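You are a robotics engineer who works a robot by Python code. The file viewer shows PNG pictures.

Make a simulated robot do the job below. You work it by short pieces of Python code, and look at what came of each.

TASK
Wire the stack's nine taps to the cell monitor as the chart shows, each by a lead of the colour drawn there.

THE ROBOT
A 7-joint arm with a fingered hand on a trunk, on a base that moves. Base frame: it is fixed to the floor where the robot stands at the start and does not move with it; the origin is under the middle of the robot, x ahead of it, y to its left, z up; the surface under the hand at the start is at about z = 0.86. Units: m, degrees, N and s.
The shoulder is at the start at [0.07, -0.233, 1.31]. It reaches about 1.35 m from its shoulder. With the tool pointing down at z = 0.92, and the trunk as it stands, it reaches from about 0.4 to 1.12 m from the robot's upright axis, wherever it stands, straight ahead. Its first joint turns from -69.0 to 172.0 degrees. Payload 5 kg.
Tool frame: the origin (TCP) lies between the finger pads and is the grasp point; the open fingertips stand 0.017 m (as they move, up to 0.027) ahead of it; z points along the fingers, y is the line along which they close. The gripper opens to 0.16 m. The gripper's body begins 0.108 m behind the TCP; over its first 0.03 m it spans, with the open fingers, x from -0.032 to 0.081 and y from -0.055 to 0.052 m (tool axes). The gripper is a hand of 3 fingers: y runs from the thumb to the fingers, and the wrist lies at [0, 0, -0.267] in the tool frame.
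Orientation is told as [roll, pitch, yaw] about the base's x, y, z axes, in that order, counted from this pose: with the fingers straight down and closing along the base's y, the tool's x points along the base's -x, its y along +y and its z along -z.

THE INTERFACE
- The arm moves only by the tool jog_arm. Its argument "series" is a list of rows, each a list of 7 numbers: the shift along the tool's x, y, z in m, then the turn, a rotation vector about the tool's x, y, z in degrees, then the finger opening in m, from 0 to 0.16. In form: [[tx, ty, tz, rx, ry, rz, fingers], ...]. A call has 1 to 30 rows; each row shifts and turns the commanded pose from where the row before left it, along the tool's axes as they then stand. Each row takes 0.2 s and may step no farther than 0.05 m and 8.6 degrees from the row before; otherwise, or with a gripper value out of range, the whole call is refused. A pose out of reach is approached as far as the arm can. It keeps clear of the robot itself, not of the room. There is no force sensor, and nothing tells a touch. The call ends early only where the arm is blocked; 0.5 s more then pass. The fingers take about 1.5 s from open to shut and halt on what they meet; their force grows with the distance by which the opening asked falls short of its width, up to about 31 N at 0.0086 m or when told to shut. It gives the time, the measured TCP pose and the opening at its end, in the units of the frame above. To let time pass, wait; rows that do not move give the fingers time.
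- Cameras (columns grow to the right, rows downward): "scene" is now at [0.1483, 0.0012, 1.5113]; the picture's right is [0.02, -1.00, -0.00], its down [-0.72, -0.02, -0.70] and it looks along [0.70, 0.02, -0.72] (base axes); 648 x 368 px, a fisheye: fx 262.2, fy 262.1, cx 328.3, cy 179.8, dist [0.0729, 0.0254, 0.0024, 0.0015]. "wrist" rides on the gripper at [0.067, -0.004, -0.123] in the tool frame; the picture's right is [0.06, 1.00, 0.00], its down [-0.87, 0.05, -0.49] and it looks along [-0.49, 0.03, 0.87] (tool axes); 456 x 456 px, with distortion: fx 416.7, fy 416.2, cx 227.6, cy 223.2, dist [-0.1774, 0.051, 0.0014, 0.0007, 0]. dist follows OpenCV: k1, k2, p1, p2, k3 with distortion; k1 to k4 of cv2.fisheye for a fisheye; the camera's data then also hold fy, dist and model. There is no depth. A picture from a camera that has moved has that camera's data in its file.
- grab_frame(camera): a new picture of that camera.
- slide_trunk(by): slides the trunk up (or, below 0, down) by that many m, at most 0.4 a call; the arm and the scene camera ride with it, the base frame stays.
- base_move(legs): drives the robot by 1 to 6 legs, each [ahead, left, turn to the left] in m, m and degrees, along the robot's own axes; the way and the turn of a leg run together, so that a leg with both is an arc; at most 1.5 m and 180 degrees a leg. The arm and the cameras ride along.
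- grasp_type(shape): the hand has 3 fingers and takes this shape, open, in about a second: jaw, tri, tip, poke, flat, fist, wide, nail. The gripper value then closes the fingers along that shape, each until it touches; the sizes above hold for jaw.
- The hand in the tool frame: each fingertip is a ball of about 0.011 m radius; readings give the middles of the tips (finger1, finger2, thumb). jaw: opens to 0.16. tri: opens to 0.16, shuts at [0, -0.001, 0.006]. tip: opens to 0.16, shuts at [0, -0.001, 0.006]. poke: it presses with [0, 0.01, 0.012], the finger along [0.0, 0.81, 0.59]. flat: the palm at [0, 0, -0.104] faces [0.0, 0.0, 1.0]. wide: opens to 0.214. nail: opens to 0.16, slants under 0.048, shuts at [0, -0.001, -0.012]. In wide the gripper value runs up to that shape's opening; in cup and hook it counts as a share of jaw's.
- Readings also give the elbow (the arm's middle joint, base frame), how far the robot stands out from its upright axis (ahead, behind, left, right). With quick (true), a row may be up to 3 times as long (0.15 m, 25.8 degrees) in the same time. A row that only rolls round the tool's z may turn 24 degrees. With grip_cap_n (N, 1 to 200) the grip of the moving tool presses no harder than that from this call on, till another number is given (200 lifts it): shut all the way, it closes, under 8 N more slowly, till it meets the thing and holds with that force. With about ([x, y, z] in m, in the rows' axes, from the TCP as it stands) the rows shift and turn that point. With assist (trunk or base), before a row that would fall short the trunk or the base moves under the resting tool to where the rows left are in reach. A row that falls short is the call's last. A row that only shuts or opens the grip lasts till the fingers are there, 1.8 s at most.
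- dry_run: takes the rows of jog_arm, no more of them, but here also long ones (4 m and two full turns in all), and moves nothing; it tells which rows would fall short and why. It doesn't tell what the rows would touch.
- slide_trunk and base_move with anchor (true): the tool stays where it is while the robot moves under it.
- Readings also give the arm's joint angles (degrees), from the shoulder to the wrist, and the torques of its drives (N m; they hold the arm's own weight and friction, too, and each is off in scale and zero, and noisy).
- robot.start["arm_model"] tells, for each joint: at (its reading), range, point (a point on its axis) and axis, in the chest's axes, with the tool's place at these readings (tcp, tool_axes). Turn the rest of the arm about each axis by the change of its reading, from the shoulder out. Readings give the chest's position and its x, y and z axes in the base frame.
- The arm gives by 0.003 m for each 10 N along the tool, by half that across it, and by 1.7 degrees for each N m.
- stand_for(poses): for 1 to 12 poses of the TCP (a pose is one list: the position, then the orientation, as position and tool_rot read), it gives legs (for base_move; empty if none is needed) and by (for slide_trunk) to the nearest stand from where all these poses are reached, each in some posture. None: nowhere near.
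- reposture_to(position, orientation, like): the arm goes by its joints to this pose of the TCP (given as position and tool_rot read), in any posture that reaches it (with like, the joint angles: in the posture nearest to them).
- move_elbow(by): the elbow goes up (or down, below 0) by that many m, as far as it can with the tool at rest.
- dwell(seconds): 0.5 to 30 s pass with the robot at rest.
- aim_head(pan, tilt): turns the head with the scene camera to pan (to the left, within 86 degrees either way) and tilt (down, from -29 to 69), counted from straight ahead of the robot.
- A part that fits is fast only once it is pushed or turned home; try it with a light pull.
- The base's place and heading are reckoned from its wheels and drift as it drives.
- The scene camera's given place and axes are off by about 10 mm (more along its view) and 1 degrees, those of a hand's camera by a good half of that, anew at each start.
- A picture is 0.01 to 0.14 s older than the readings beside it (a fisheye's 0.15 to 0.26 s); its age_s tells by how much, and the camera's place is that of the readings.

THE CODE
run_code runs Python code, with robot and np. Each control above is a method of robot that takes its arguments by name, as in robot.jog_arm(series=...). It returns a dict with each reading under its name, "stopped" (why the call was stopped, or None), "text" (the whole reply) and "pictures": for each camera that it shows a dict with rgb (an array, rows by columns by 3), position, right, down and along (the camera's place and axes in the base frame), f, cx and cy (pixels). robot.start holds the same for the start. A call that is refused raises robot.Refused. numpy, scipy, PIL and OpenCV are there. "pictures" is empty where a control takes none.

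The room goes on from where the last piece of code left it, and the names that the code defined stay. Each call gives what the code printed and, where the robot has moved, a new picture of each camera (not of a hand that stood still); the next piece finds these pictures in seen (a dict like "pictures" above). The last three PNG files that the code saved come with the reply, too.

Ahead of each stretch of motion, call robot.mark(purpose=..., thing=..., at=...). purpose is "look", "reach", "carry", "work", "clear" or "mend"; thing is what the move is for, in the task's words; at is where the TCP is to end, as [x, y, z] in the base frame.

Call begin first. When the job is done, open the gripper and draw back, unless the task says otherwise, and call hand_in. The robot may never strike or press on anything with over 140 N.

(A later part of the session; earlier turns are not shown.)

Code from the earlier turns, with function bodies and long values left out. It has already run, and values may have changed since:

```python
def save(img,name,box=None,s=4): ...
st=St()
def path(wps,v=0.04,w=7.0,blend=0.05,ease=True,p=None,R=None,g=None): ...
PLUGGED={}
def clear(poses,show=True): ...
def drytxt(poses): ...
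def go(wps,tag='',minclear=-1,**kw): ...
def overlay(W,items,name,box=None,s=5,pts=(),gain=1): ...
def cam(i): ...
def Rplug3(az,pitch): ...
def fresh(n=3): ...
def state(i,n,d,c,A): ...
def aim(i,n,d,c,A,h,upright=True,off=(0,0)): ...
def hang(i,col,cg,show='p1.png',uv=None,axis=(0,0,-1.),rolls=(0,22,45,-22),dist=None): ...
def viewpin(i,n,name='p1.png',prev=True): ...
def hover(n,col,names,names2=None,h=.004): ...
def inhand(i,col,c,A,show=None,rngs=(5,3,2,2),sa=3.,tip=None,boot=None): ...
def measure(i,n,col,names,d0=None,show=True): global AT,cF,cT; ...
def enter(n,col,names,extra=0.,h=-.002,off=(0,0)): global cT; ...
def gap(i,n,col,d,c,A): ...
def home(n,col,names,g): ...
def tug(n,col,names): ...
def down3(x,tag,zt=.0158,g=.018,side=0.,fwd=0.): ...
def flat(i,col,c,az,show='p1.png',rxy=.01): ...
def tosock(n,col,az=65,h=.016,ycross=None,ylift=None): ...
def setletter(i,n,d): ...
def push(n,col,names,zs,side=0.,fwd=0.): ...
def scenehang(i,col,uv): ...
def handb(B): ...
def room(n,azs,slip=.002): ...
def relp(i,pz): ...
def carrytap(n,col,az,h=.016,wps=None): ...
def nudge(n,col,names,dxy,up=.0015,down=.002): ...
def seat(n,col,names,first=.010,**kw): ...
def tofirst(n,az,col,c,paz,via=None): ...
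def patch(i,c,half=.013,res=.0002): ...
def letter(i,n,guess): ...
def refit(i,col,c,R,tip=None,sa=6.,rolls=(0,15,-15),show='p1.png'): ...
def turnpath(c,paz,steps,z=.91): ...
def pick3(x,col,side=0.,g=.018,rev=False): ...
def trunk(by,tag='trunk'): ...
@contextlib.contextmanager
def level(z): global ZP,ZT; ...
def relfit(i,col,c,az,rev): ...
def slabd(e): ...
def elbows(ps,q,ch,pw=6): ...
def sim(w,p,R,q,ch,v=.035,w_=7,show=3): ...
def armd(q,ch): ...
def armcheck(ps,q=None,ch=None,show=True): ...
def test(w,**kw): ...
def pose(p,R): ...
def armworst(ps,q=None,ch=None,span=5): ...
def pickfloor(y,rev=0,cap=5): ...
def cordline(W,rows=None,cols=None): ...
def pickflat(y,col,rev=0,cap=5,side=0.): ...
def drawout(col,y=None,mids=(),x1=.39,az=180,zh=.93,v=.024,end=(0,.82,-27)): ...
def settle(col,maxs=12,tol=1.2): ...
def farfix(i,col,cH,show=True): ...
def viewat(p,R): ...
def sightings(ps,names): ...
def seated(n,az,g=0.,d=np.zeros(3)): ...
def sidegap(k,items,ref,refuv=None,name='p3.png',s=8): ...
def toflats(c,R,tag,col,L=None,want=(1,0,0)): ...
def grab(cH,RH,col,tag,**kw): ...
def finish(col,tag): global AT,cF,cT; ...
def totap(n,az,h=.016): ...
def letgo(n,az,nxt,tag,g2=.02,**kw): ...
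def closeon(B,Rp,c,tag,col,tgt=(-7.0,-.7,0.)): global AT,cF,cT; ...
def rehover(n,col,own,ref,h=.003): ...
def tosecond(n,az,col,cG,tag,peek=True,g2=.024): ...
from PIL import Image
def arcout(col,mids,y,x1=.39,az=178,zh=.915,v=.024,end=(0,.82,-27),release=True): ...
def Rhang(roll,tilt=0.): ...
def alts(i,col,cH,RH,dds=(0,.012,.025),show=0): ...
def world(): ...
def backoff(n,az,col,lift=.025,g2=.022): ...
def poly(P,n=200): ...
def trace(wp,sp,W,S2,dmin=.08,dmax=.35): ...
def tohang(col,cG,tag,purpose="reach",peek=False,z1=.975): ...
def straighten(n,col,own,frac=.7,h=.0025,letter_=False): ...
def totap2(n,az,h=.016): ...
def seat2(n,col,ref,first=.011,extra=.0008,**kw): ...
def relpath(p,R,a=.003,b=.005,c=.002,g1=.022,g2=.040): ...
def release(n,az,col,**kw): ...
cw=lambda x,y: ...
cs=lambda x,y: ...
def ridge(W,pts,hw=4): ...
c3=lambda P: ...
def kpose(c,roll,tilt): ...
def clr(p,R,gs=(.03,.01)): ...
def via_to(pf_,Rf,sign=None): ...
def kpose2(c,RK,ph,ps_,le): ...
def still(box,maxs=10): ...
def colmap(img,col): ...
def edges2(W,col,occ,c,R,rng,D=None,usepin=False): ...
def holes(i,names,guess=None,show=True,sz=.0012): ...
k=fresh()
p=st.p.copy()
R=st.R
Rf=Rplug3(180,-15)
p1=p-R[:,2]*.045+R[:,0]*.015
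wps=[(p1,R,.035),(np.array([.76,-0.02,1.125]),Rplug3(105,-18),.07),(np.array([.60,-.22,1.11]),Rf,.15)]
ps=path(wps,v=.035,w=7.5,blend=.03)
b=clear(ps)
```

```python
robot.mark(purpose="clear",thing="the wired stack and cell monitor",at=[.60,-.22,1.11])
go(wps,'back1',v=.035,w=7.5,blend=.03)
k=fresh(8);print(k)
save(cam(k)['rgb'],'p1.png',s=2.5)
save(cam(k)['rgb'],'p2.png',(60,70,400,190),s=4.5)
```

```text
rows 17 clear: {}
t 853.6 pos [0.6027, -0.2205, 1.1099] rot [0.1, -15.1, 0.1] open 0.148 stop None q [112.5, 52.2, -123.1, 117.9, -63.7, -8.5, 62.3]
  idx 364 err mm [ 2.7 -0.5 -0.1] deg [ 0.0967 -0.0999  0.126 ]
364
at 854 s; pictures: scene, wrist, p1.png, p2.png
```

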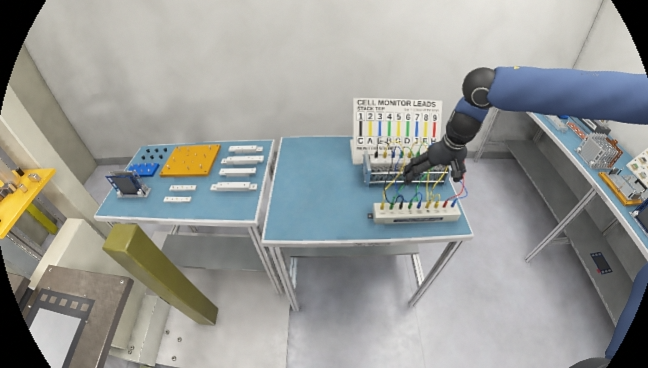

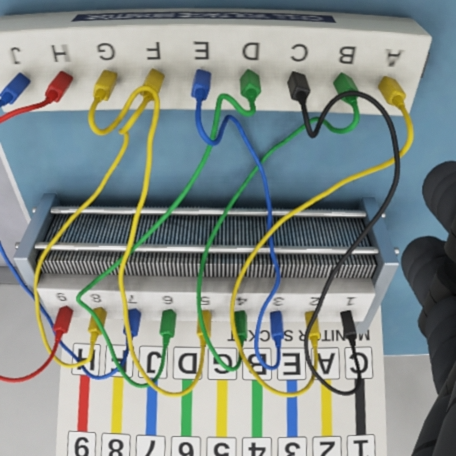

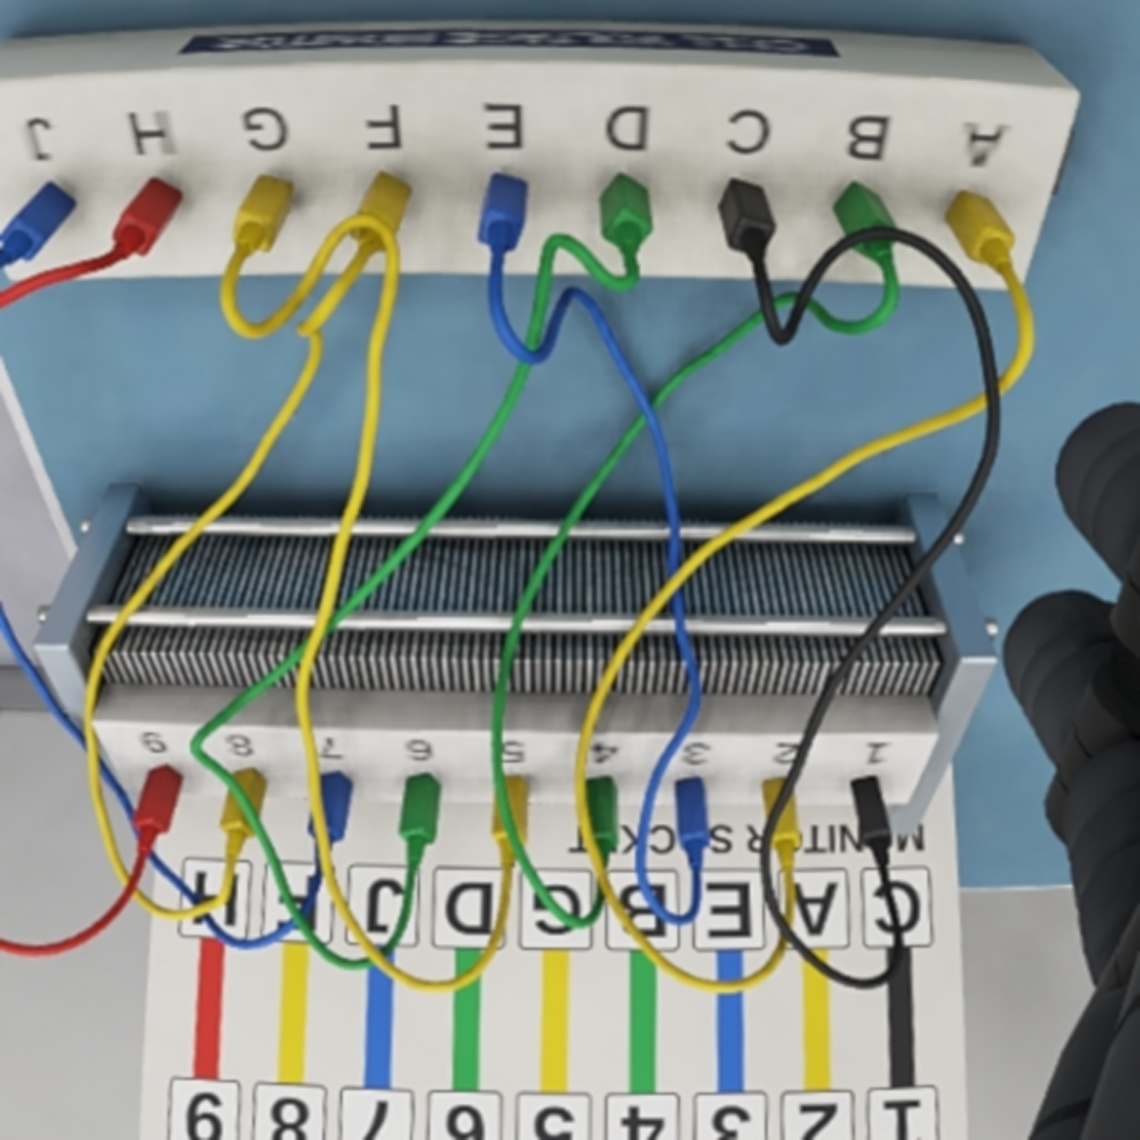

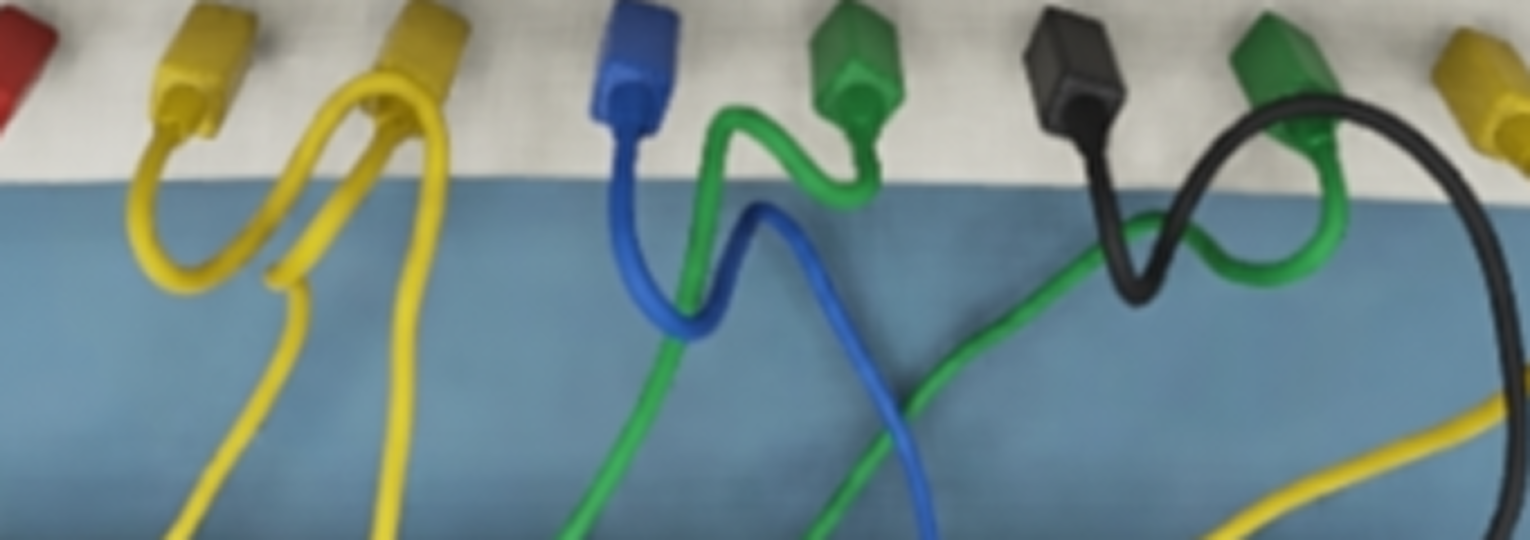

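```python
W=cam(k);im=W['rgb']
r=np.ascontiguousarray(im[::-1,::-1])
save(r,'p1.png',(90,105,250,165),s=9)
save(r,'p2.png',(245,105,405,165),s=9)
a=overlay(W,[seated(n,PLUGGED[n]) for n in '123456789'],None,(45,295,370,350),5)
b=overlay(W,[seated(n,PLUGGED[n]) for n in 'ABCDEFGHJ'],None,(0,55,420,120),4)
w=max(a.shape[1],b.shape[1])
pad=lambda x:np.pad(x,((0,0),(0,w-x.shape[1]),(0,0)))
Image.fromarray(np.concatenate([pad(a),pad(b)],0)).save('p3.png')
```

```text
at 854 s; pictures: p1.png, p2.png, p3.png
```

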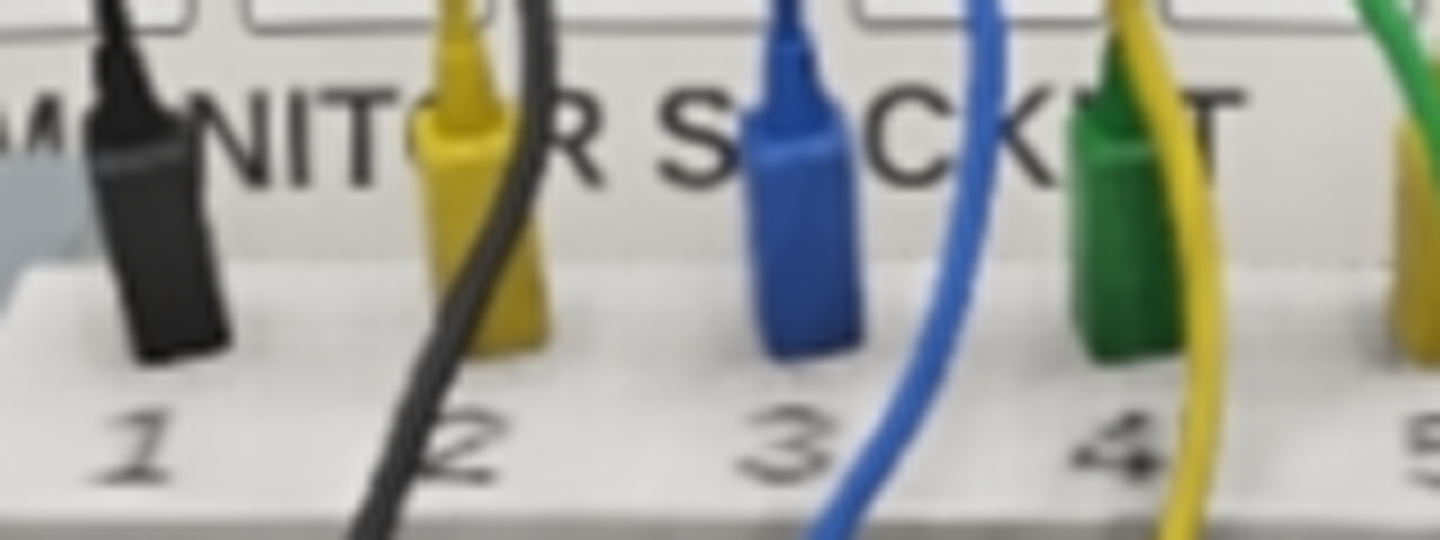

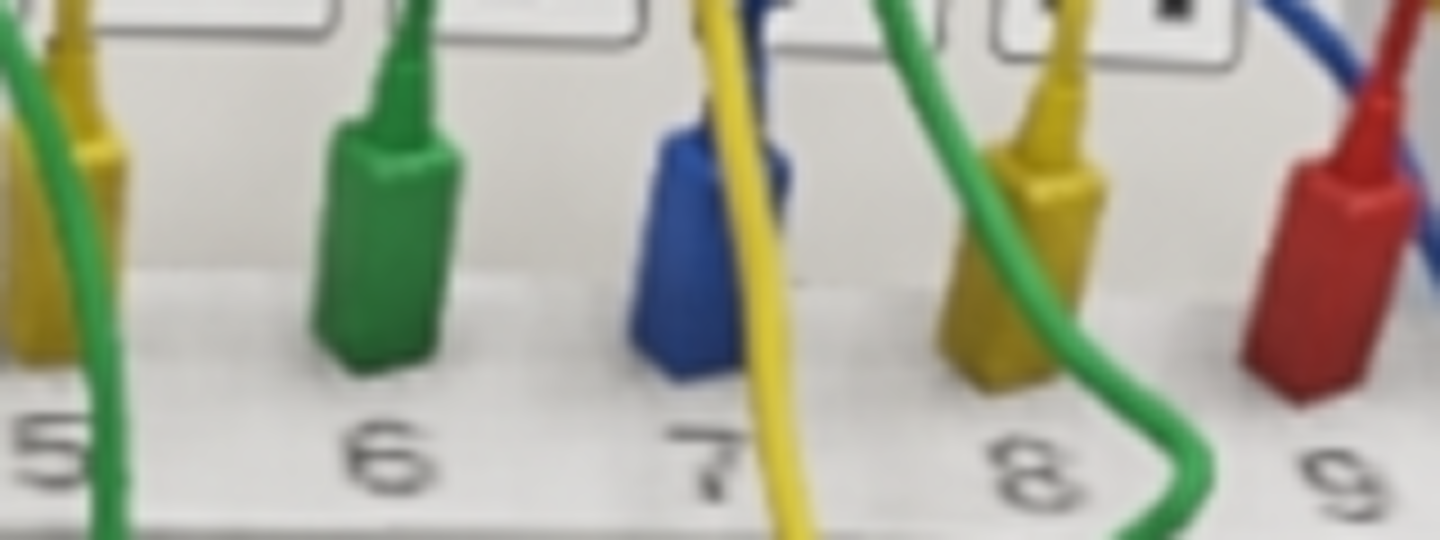

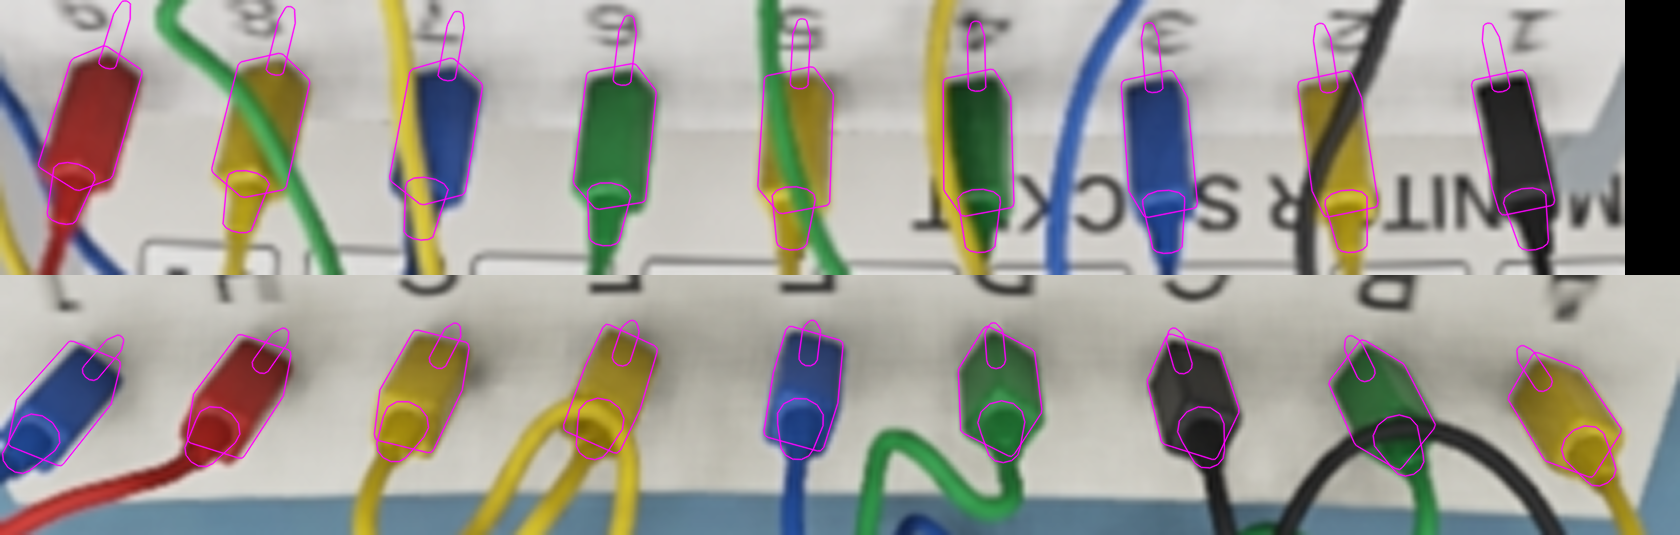

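```python
robot.mark(purpose="clear",thing="the wired stack and cell monitor",at=[.50,-.22,1.17])
go([(np.array([.50,-.22,1.17]),Rf,.15)],'back2',v=.035)
k=fresh(8);print(k)
save(np.ascontiguousarray(cam(k)['rgb'][::-1,::-1]),'p1.png',s=2.5)
S=np.mean([robot.grab_frame(camera='scene')['pictures']['scene']['rgb'].astype(float) for _ in range(6)],0).astype(np.uint8)
save(S,'p2.png',(250,80,500,260),s=5)
```

```text
rows 5 clear: {}
t 855.6 pos [0.5026, -0.2198, 1.1709] rot [0.0, -15.0, -0.2] open 0.1493 stop None q [119.2, 58.2, -121.0, 132.1, -71.1, -7.0, 70.8]
  idx 365 err mm [2.6 0.2 0.9] deg [ 0.   0.  -0.2]
365
at 856 s; pictures: scene, wrist, p1.png, p2.png
```

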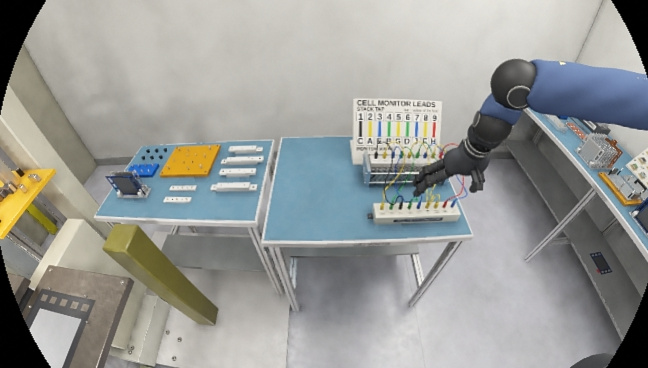

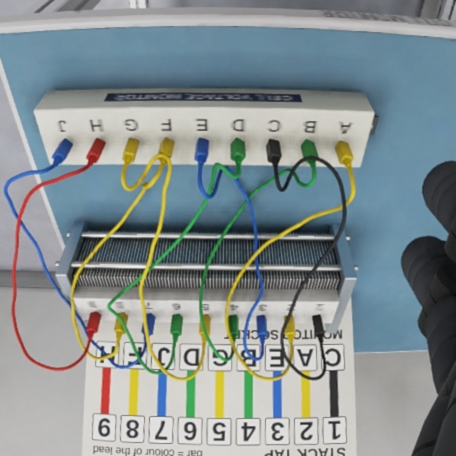

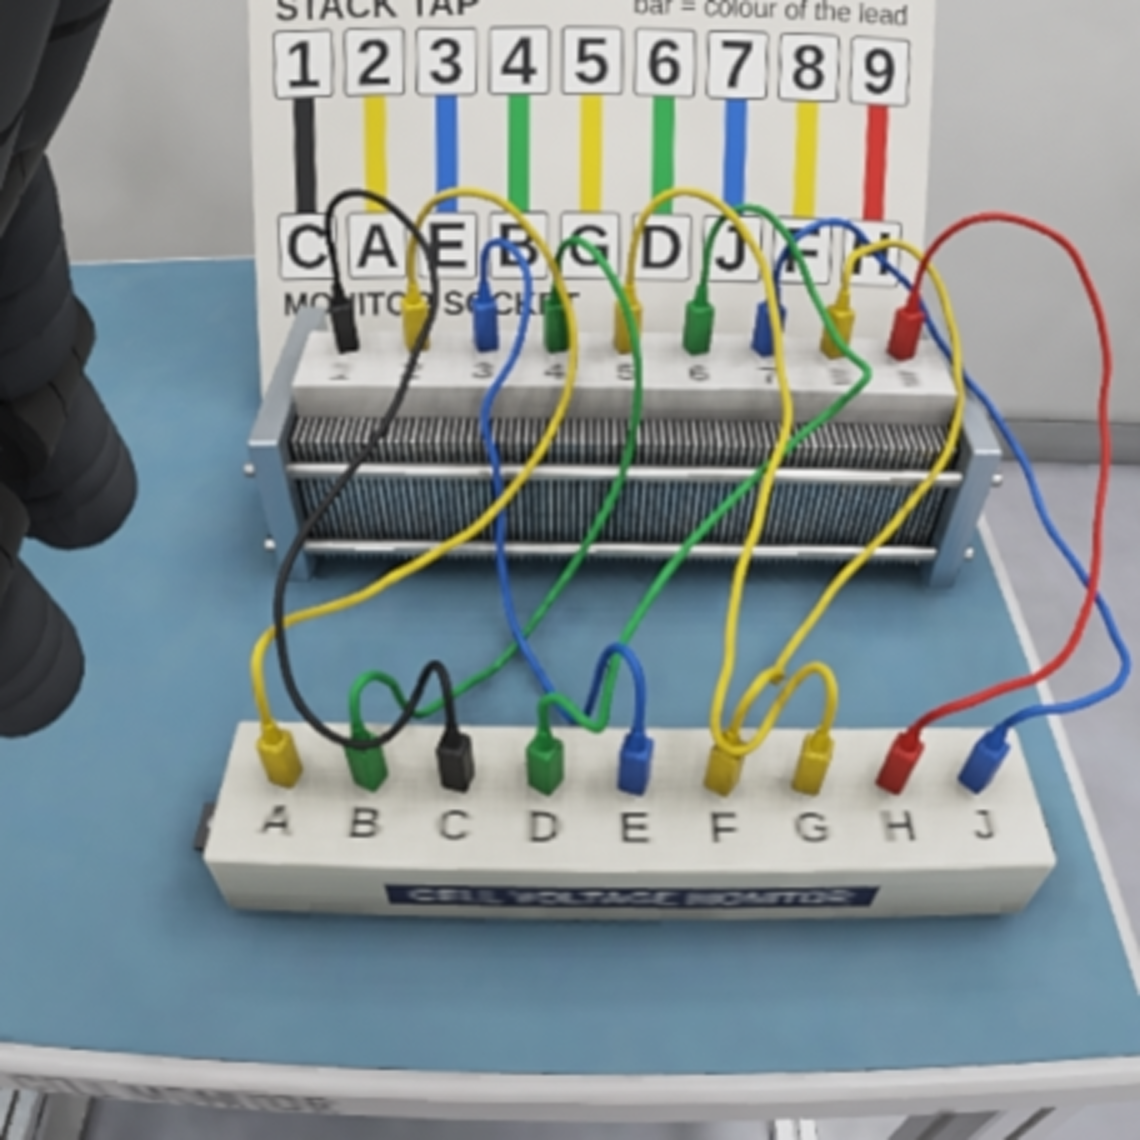

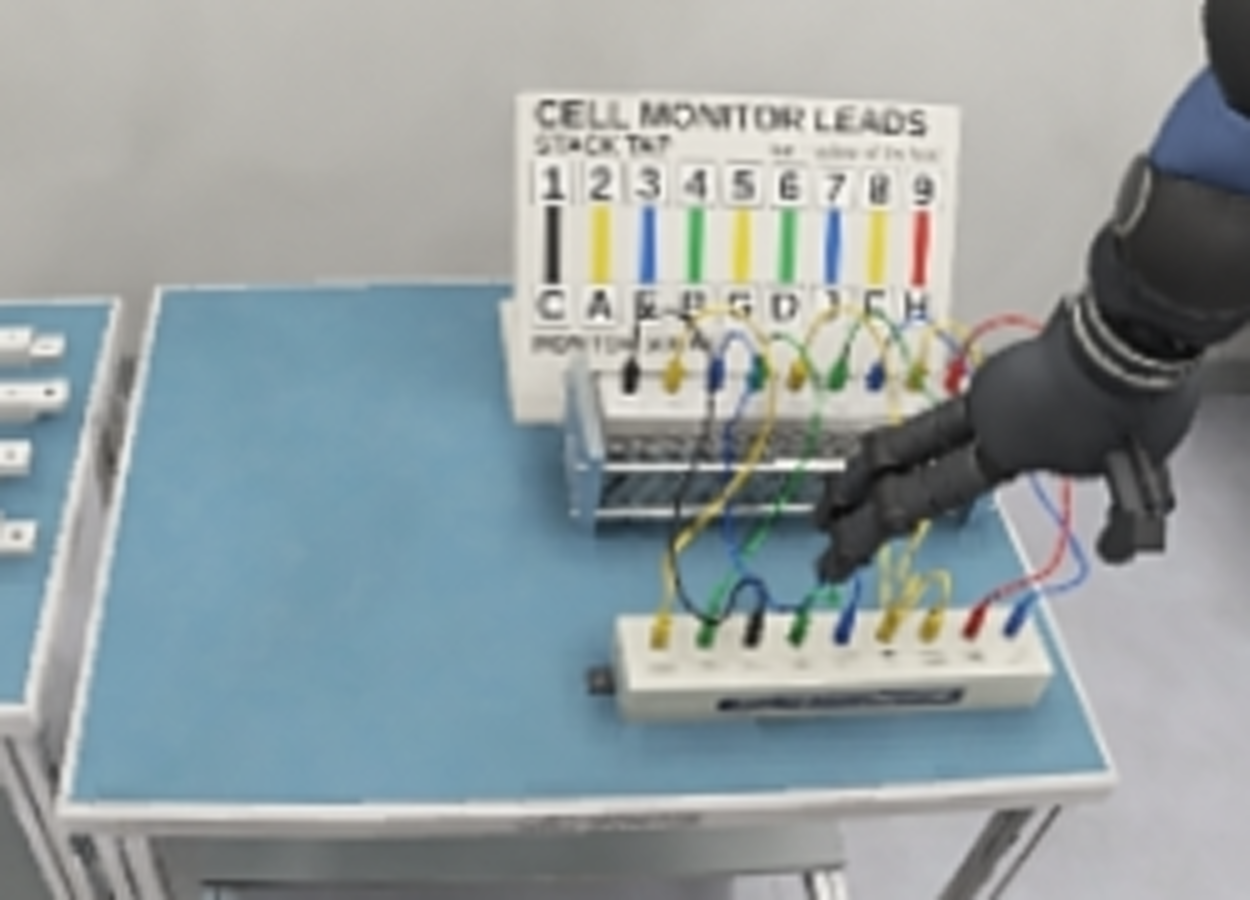

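Request:
hand_in()

```text
Handed in.
```

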